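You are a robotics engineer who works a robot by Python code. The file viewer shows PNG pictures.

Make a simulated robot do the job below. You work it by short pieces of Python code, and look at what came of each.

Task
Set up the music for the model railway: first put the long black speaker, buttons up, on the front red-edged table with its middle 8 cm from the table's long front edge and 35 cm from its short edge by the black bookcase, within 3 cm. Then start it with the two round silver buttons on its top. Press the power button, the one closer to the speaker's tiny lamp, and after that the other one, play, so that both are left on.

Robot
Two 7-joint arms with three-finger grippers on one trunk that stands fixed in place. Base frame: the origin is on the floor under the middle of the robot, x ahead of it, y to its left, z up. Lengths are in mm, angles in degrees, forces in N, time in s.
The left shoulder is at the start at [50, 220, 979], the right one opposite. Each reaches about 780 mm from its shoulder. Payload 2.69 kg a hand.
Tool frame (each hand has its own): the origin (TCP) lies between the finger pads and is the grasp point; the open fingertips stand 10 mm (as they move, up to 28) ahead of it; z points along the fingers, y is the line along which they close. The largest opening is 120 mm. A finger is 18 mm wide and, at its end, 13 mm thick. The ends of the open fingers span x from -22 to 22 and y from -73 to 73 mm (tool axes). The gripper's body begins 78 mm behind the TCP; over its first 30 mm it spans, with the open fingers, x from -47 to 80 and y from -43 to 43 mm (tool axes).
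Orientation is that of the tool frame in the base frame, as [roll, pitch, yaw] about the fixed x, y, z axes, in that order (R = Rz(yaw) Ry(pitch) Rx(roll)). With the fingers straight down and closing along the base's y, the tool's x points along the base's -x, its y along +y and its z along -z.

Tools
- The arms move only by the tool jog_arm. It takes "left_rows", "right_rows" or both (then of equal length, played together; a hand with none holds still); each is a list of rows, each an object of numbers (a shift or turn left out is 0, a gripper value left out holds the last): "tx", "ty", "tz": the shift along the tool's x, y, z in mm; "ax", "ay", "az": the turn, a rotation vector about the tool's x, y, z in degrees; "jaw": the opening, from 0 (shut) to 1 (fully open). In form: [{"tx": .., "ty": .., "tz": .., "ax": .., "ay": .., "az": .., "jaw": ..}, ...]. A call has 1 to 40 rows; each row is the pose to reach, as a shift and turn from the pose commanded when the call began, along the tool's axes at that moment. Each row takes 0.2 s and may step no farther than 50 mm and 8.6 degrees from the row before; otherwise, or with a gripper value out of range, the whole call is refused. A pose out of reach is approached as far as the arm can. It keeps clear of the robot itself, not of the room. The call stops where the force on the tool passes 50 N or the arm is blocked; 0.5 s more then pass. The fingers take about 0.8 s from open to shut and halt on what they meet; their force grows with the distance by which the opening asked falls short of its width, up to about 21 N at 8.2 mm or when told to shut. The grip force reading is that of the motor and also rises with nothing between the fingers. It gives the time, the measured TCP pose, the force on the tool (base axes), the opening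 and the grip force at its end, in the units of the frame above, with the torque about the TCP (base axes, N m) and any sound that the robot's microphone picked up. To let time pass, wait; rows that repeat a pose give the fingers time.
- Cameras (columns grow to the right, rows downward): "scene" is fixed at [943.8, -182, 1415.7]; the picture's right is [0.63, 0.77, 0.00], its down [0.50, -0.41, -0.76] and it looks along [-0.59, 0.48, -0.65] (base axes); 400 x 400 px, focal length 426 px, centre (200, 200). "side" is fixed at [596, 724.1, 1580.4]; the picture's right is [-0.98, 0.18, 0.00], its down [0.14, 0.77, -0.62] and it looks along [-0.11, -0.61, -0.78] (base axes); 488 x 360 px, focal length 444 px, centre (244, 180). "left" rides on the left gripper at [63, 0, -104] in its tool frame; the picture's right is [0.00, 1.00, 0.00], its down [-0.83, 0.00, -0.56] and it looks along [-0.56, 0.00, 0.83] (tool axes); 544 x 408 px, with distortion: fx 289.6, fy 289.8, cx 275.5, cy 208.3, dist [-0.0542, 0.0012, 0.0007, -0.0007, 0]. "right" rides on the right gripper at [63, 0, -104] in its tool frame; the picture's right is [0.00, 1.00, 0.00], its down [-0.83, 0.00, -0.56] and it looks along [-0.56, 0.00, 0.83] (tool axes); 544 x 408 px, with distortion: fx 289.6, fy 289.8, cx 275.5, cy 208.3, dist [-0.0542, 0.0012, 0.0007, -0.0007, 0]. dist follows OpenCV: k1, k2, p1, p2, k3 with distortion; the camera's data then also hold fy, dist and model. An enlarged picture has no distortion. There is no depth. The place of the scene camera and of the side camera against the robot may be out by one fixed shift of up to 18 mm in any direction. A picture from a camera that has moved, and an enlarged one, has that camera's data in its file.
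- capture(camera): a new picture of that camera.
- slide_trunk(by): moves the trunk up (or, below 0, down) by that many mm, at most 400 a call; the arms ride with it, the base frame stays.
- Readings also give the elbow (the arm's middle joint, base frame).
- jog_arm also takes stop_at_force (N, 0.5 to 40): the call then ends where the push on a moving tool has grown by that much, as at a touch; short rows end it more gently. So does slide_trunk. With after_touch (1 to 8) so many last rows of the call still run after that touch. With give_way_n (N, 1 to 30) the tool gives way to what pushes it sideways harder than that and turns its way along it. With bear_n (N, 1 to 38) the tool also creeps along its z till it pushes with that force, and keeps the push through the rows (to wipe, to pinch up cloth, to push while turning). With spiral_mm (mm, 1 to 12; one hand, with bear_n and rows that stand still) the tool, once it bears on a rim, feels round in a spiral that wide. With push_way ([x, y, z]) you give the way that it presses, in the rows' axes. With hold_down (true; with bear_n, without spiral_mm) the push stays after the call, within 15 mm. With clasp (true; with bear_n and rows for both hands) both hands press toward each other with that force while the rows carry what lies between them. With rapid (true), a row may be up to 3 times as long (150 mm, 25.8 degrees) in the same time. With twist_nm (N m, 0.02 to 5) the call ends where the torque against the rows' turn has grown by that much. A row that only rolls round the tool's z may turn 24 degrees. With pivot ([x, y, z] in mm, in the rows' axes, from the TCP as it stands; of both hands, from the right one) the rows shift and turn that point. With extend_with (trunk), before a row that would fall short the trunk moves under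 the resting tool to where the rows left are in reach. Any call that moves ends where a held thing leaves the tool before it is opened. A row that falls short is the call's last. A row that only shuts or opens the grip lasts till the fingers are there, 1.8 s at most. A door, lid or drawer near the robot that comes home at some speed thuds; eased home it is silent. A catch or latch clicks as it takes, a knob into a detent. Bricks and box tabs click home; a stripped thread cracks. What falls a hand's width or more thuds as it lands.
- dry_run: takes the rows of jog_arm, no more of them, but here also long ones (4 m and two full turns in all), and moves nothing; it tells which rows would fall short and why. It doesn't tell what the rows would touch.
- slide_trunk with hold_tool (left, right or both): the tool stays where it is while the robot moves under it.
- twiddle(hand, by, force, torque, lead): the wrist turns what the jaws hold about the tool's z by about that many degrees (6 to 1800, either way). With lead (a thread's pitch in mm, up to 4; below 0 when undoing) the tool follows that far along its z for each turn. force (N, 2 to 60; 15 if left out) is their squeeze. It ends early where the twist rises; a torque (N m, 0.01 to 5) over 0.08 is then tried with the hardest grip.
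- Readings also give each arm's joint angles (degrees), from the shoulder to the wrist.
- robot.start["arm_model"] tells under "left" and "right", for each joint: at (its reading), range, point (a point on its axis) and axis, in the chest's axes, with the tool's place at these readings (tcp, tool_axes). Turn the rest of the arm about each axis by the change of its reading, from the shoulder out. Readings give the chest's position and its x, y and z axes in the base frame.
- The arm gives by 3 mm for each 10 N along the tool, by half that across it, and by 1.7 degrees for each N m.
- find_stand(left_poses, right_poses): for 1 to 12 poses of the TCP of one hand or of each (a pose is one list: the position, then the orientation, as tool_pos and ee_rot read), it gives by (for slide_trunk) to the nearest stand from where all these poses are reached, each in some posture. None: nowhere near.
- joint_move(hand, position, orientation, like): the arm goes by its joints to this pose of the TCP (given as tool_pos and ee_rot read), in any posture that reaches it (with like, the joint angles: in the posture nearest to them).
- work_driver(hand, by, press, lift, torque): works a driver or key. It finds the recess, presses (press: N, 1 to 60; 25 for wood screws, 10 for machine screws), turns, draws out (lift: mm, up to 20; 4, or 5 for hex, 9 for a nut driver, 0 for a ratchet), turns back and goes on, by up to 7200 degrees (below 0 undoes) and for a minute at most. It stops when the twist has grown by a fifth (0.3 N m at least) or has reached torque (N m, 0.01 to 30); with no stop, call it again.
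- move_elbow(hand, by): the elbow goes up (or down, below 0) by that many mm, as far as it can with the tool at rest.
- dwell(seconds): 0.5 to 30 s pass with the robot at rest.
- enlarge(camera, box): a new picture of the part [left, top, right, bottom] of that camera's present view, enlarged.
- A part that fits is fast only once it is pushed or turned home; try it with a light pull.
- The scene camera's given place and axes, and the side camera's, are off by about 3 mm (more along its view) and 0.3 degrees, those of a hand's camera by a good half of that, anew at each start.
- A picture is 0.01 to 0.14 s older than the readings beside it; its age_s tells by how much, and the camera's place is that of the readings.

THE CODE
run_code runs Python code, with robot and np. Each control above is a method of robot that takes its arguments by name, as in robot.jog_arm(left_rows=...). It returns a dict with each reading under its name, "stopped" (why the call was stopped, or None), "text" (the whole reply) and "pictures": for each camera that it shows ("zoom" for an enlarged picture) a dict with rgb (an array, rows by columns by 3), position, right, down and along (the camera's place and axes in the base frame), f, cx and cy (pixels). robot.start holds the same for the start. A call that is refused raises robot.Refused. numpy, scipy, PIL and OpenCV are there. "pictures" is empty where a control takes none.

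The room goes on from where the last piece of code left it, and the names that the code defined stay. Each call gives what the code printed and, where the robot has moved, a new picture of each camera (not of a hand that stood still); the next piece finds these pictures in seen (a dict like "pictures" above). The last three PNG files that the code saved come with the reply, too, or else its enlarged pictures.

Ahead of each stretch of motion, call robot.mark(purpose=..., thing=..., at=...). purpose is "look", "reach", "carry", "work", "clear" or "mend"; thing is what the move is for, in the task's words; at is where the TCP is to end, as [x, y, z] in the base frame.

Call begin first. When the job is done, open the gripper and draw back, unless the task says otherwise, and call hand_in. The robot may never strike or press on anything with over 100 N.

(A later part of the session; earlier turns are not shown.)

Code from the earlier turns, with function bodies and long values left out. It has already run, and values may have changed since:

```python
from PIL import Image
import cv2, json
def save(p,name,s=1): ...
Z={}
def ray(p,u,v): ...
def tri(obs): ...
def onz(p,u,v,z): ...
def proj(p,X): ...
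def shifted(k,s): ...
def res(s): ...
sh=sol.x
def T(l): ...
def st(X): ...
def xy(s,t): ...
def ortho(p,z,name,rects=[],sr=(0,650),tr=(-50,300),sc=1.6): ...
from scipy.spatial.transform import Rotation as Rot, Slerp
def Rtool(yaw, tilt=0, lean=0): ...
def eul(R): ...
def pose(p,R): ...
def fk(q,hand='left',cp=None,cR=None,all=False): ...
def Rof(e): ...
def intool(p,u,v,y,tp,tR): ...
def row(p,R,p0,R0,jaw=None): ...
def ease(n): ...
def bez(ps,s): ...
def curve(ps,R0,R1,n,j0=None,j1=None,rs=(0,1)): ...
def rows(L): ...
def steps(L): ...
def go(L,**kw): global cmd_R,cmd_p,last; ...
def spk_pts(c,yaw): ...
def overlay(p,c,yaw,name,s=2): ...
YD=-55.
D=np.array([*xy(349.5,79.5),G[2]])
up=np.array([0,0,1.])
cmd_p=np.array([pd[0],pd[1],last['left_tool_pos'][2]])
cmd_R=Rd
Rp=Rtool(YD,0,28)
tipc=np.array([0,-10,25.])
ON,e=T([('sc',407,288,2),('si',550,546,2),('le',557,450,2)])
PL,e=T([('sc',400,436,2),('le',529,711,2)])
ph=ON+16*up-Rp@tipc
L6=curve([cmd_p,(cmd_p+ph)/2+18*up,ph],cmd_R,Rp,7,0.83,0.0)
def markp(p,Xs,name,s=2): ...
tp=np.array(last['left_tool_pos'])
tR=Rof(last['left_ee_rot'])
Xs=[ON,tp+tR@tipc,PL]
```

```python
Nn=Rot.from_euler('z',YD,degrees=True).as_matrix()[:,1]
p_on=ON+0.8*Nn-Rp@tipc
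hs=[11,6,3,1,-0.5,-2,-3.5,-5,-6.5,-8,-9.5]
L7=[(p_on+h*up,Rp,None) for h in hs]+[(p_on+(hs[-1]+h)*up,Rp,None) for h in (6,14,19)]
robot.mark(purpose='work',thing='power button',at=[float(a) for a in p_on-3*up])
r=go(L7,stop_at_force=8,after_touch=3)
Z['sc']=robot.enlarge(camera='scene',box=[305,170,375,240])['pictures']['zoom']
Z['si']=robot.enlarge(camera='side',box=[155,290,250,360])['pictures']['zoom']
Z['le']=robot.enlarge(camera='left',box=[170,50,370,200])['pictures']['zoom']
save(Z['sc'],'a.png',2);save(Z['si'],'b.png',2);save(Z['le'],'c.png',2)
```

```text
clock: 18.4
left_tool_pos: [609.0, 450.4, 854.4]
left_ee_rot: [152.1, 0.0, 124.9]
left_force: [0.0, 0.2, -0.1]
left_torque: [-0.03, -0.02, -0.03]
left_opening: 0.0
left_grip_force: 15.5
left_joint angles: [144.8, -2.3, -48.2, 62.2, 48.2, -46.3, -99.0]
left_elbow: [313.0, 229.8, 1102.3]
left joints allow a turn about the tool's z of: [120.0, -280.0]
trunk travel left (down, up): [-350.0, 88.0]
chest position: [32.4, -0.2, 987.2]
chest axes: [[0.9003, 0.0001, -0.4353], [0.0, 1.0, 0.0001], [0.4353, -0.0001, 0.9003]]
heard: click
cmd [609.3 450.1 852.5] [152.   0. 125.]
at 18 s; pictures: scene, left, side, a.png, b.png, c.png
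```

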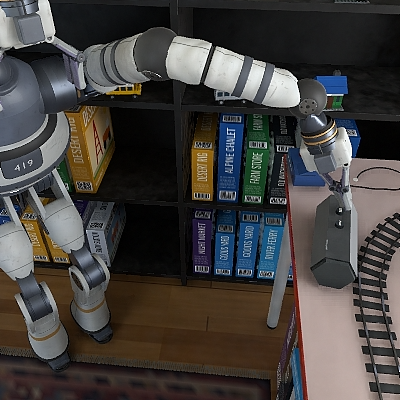

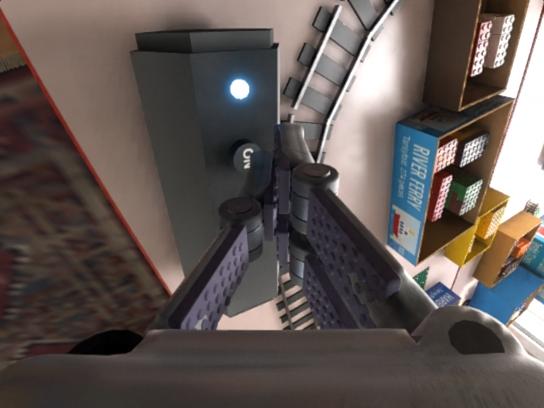

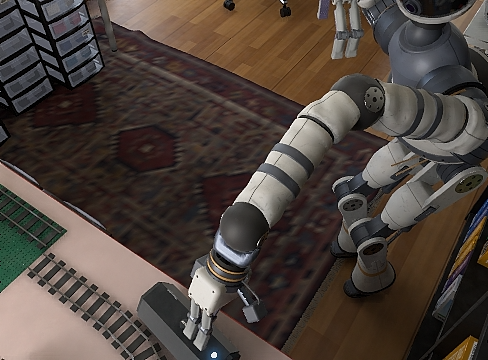

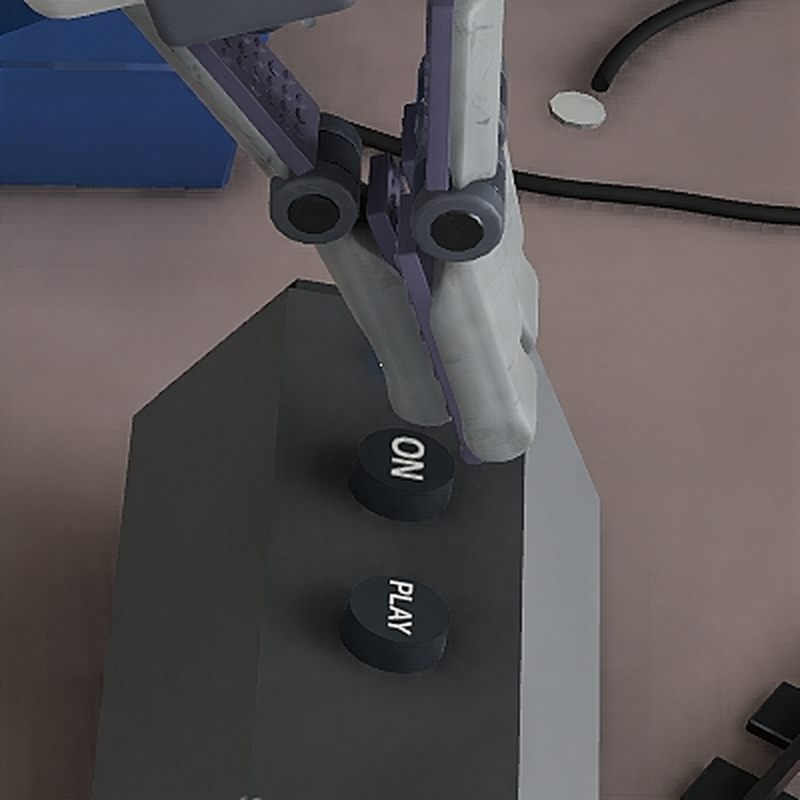

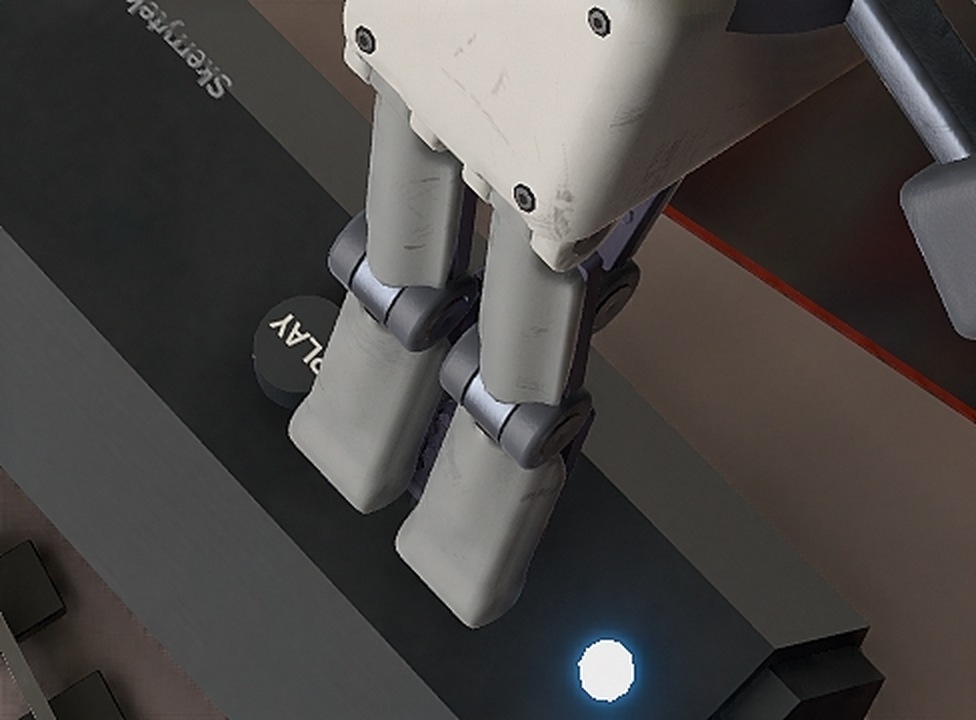

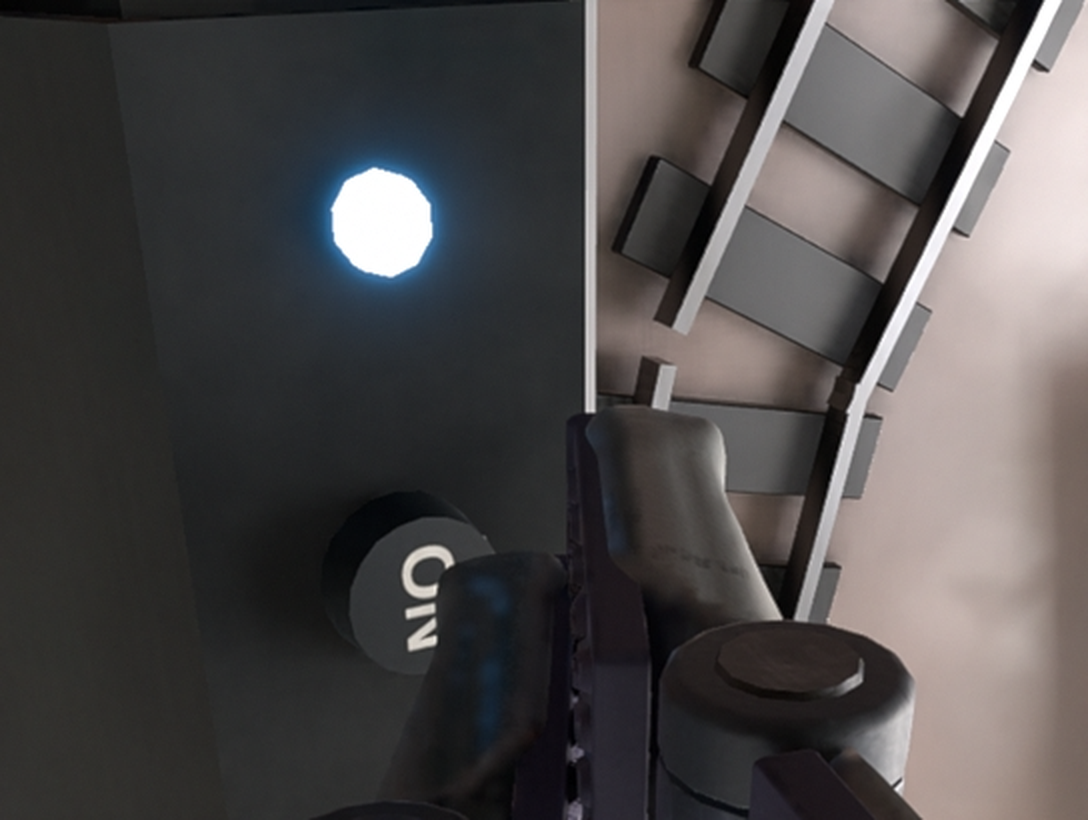

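```python
Uu=Rot.from_euler('z',YD,degrees=True).as_matrix()[:,0]
p_pl=p_on+40*Uu
print(p_pl+Rp@tipc,PL)
L8=curve([cmd_p,(cmd_p+p_pl+8*up)/2+6*up,p_pl+8*up],Rp,Rp,4)
hs=[4,1,-1,-2.5,-4,-5.5,-7,-8.5,-10]
L9=[(p_pl+h*up,Rp,None) for h in hs]+[(p_pl+(hs[-1]+h)*up,Rp,None) for h in (6,14,20)]
d=robot.dry_run(left_rows=rows(L8+L9));print(d['text'])
if 'every row' in d['text']:
    robot.mark(purpose='reach',thing='play button',at=[float(a) for a in p_pl+8*up])
    r=go(L8)
    err=np.array(r['left_tool_pos'])-cmd_p;print(err)
    if r['stopped'] is None and np.linalg.norm(err[:2])<3.5:
        robot.mark(purpose='work',thing='play button',at=[float(a) for a in p_pl-7*up])
        r=go(L9,stop_at_force=8,after_touch=3)
Z['sc']=robot.enlarge(camera='scene',box=[305,180,375,250])['pictures']['zoom']
Z['le']=robot.enlarge(camera='left',box=[150,0,400,188])['pictures']['zoom']
save(Z['sc'],'a.png',2);save(Z['le'],'c.png',2)
```

```text
[634.59837909 418.99277938 816.2       ] [634.3 419.4 815.3]
every row is in reach
clock: 19.5
left_tool_pos: [632.4, 417.0, 852.1]
left_ee_rot: [152.1, -0.1, 124.9]
left_force: [-0.1, 0.1, 0.5]
left_torque: [-0.04, 0.02, -0.03]
left_opening: 0.0
left_grip_force: 15.7
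left_joint angles: [141.6, -4.9, -48.9, 56.1, 46.7, -49.0, -91.5]
left_elbow: [323.0, 216.9, 1089.0]
left joints allow a turn about the tool's z of: [120.0, -270.0]
trunk travel left (down, up): [-350.0, 88.0]
chest position: [32.6, -0.1, 987.2]
chest axes: [[0.9002, 0.0001, -0.4356], [-0.0001, 1.0, 0.0001], [0.4356, 0.0, 0.9002]]
cmd [632.2 417.3 851. ] [152.   0. 125.]
[ 0.18315241 -0.32521307  1.13159455]
clock: 22.6
left_tool_pos: [631.3, 418.1, 854.7]
left_ee_rot: [152.1, 0.0, 124.9]
left_force: [0.5, -0.8, 0.0]
left_torque: [0.01, 0.0, 0.02]
left_opening: 0.0
left_grip_force: 16.0
left_joint angles: [142.4, -4.8, -48.2, 56.9, 46.1, -48.7, -91.7]
left_elbow: [321.0, 214.8, 1089.0]
left joints allow a turn about the tool's z of: [120.0, -270.0]
trunk travel left (down, up): [-350.0, 88.0]
chest position: [32.5, -0.1, 987.2]
chest axes: [[0.9002, 0.0, -0.4354], [0.0, 1.0, 0.0], [0.4354, 0.0, 0.9002]]
heard: click
cmd [632.2 417.3 853. ] [152.   0. 125.]
at 23 s; pictures: scene, left, side, a.png, c.png
```

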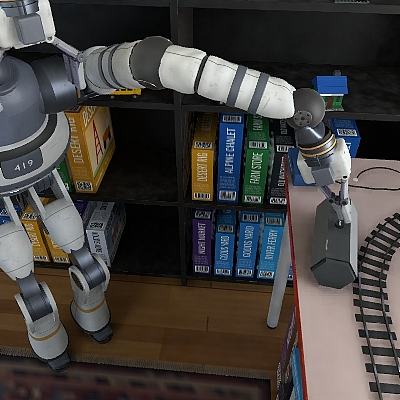

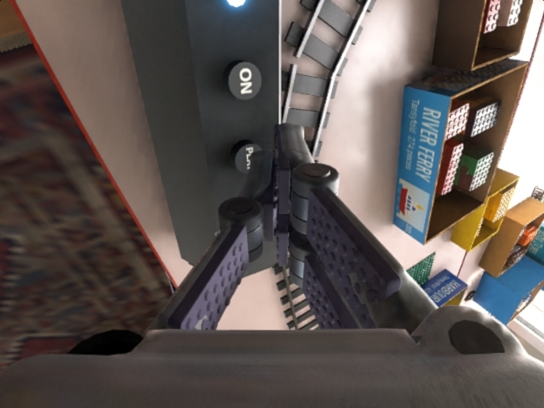

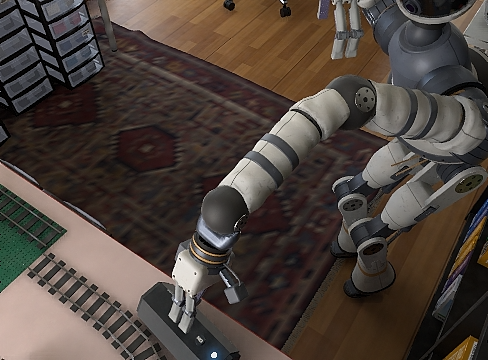

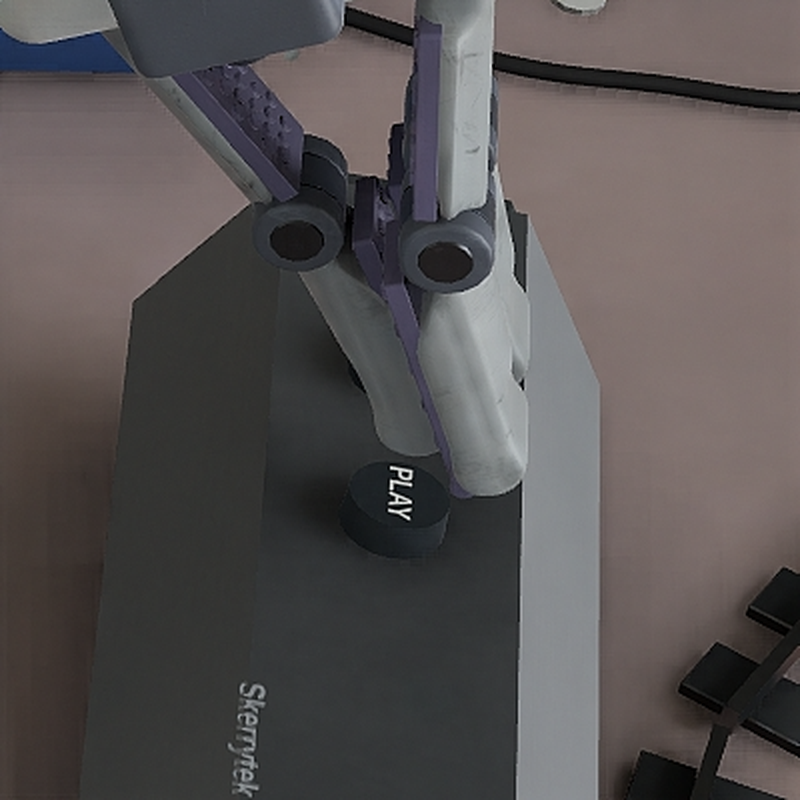

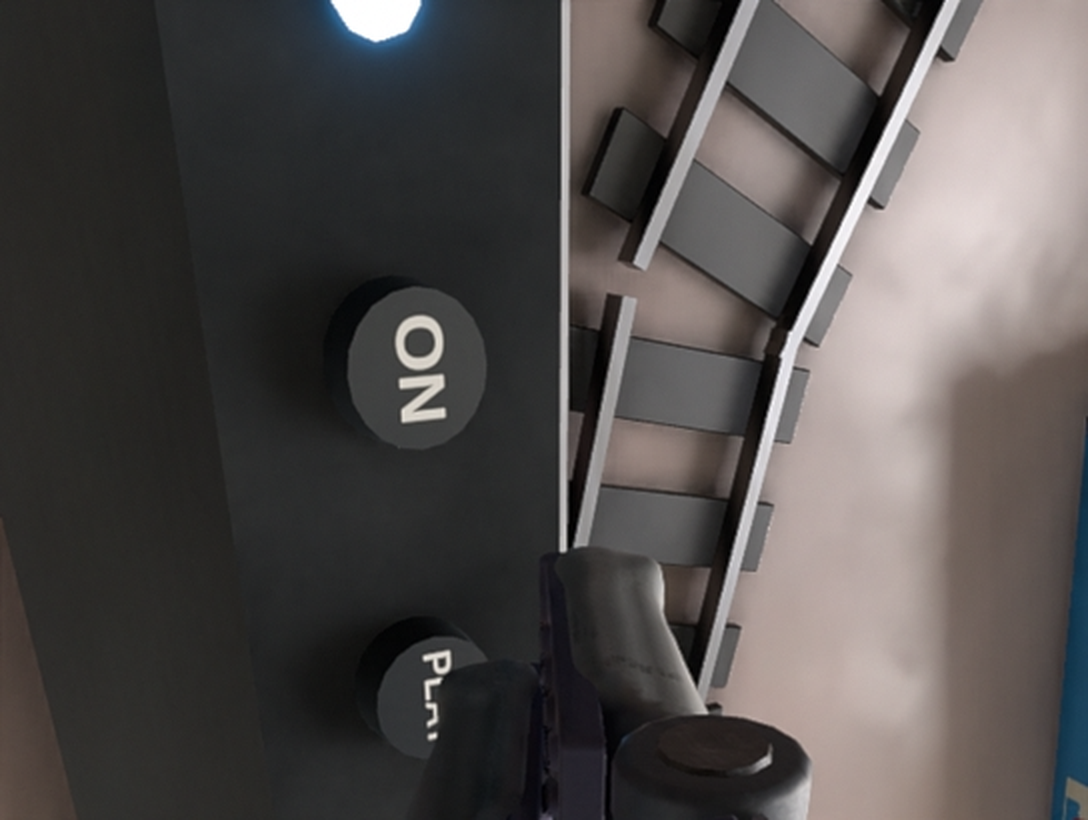

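```python
pe=cmd_p+np.array([-135,-25,115.])
L10=curve([cmd_p,cmd_p+[-25,-12,75],pe],Rp,Rp,9)
L10=[(p,R,float(j)) for (p,R,_),j in zip(L10,[0,0,0.15,0.4,0.65,0.9,1,1,1])]
d=robot.dry_run(left_rows=rows(L10));print(d['text'])
if 'every row' in d['text']:
    robot.mark(purpose='clear',thing='long black speaker',at=[float(a) for a in pe])
    r=go(L10)
Z['sc']=robot.enlarge(camera='scene',box=[275,180,395,300])['pictures']['zoom']
Z['si']=robot.enlarge(camera='side',box=[120,260,256,360])['pictures']['zoom']
Z['le']=robot.enlarge(camera='left',box=[140,80,420,290])['pictures']['zoom']
save(Z['sc'],'a.png',2);save(Z['si'],'b.png',2);save(Z['le'],'c.png',2)
```

```text
every row is in reach
clock: 24.8
left_tool_pos: [498.0, 392.4, 969.9]
left_ee_rot: [152.0, -0.1, 124.9]
left_force: [0.1, 0.0, 1.0]
left_torque: [0.03, -0.01, -0.04]
left_opening: 119.8
left_grip_force: 0.1
left_joint angles: [169.3, -21.1, -52.2, 94.3, 50.4, -52.3, -110.1]
left_elbow: [229.5, 135.6, 1196.9]
left joints allow a turn about the tool's z of: [60.0, -280.0]
trunk travel left (down, up): [-350.0, 88.0]
chest position: [32.7, 0.0, 989.2]
chest axes: [[0.9018, 0.0, -0.4321], [0.0, 1.0, -0.0001], [0.4321, 0.0001, 0.9018]]
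cmd [497.2 392.3 968. ] [152.   0. 125.]
at 25 s; pictures: scene, left, side, a.png, b.png, c.png
```

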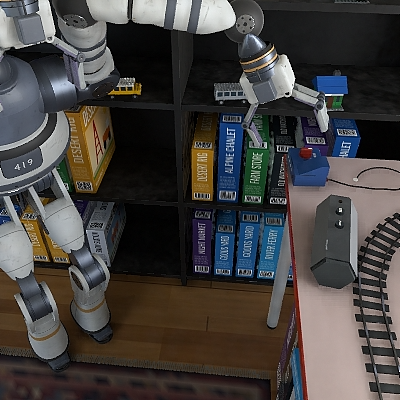

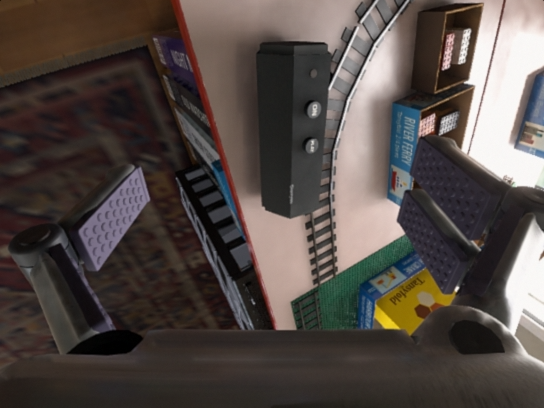

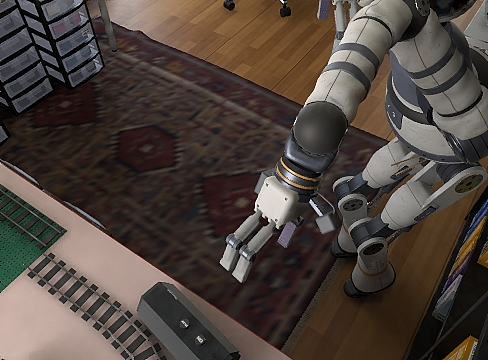

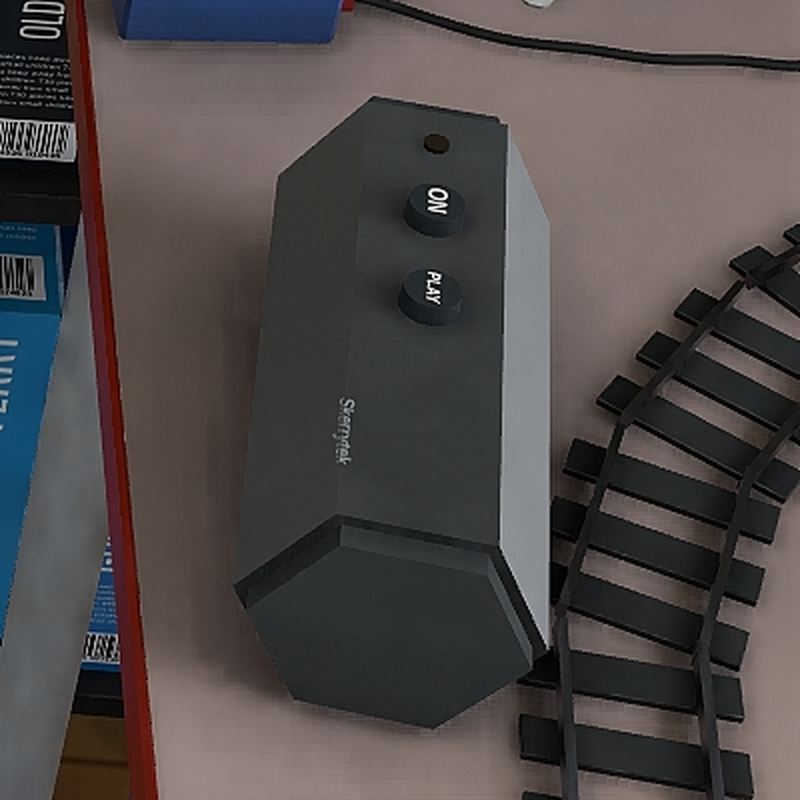

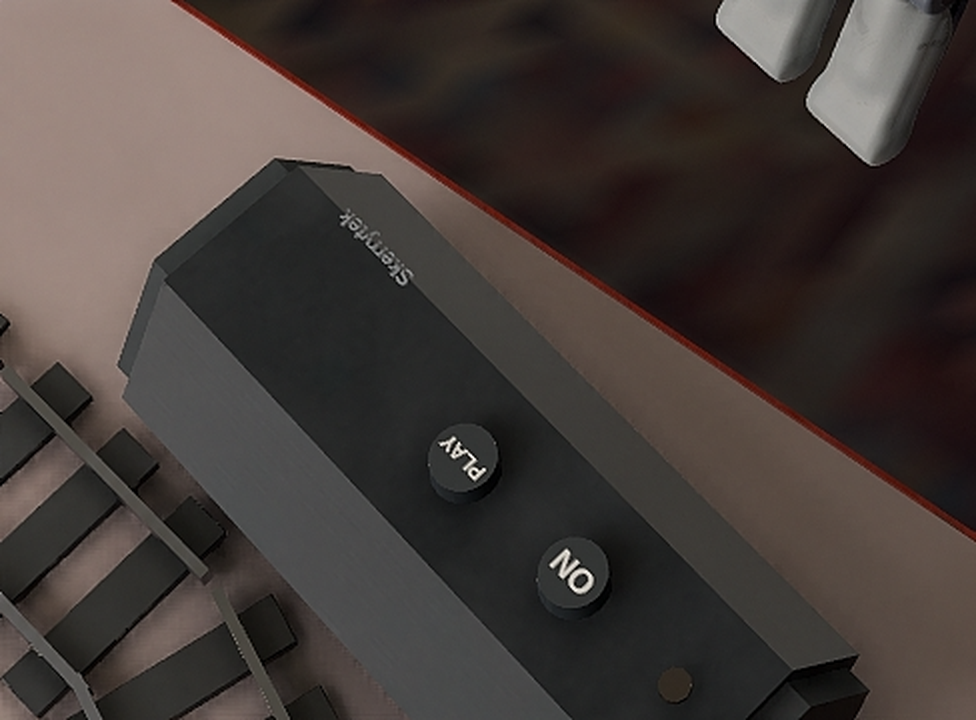

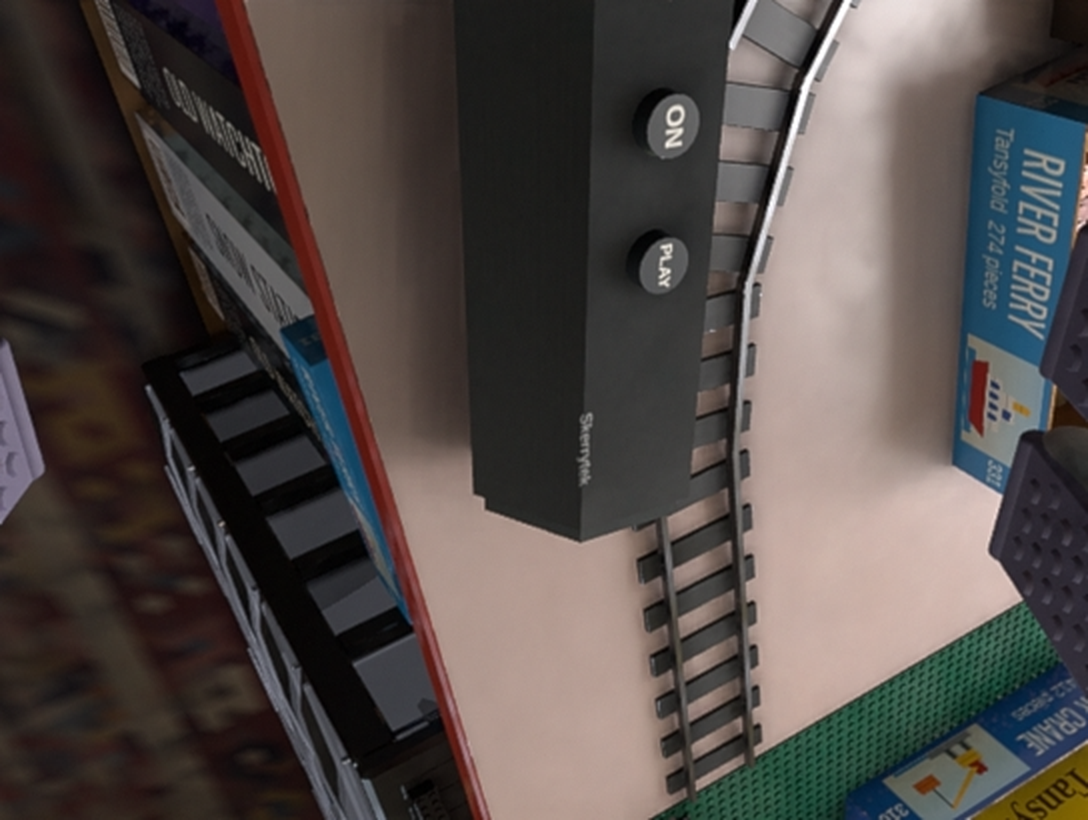

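```python
def lampv():
    c=robot.capture(camera='left');im=np.asarray(c['pictures']['left']['rgb'])
    return im[71:76,311:316].reshape(-1,3).mean(0).round()
print(lampv())
for i in range(6):
    d=robot.dwell(seconds=0.5)
    print(d['clock'],lampv(),[l for l in d['text'].split('\n') if 'heard' in l])
```

```text
[83. 79. 76.]
25.3 [254. 255. 255.] []
25.8 [87. 82. 78.] []
26.3 [255. 255. 254.] []
26.9 [79. 74. 70.] []
27.4 [255. 255. 255.] []
27.9 [79. 73. 70.] []
at 28 s; pictures: scene, side
```

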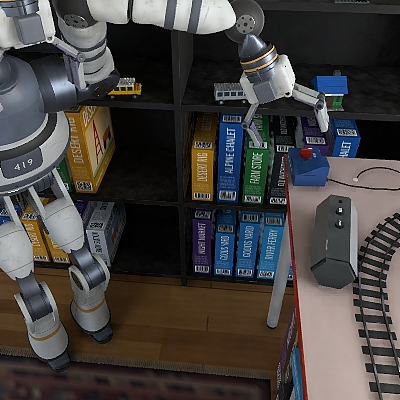

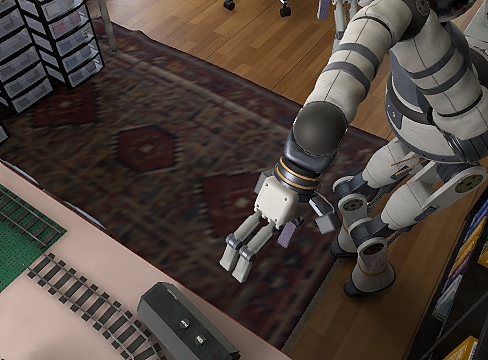

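```python
for s in (6.4,0.5,0.5):
    d=robot.dwell(seconds=s)
    print(d['clock'],lampv(),[l for l in d['text'].split('\n') if 'heard' in l])
Q=[T([('sc',372,103,2),('si',793,671,2)]),T([('sc',279,176,2),('si',859,656,2)]),T([('sc',337,514,2),('si',297,165,2)]),T([('sc',499,545,2),('si',164,276,2)]),T([('sc',433,289,2),('si',463,458,2),('le',664,264,2)])]
for X,e in Q: print(X,st(X).round(1),np.abs(e).max())
print('middle',st((Q[0][0]+Q[3][0])/2))
```

```text
34.3 [255. 255. 255.] []
34.8 [81. 77. 72.] []
35.3 [253. 252. 251.] []
[563.7 481.  808.9] [255.4  74.2] 0.7
[545.4 468.3 771.3] [251.4  52.3] 0.1
[668.2 330.7 806.7] [435.6  41.6] 0.4
[703.6 355.3 807.3] [443.3  84. ] 0.8
[633.6 419.2 815.1] [348.6  79.8] 1.1
middle [349.34929  79.12556]
at 35 s; pictures: scene, side
```

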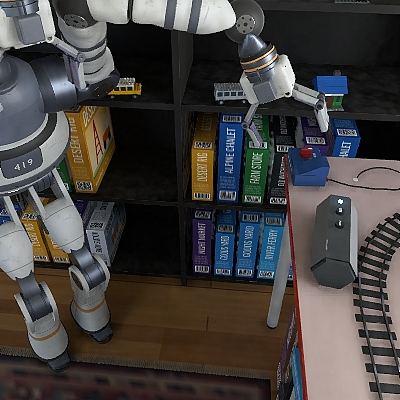

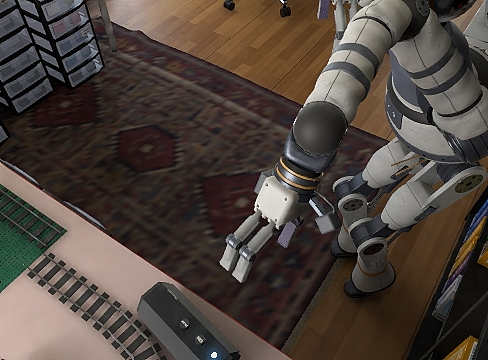

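Request:
hand_in()

```text
Handed in.
```

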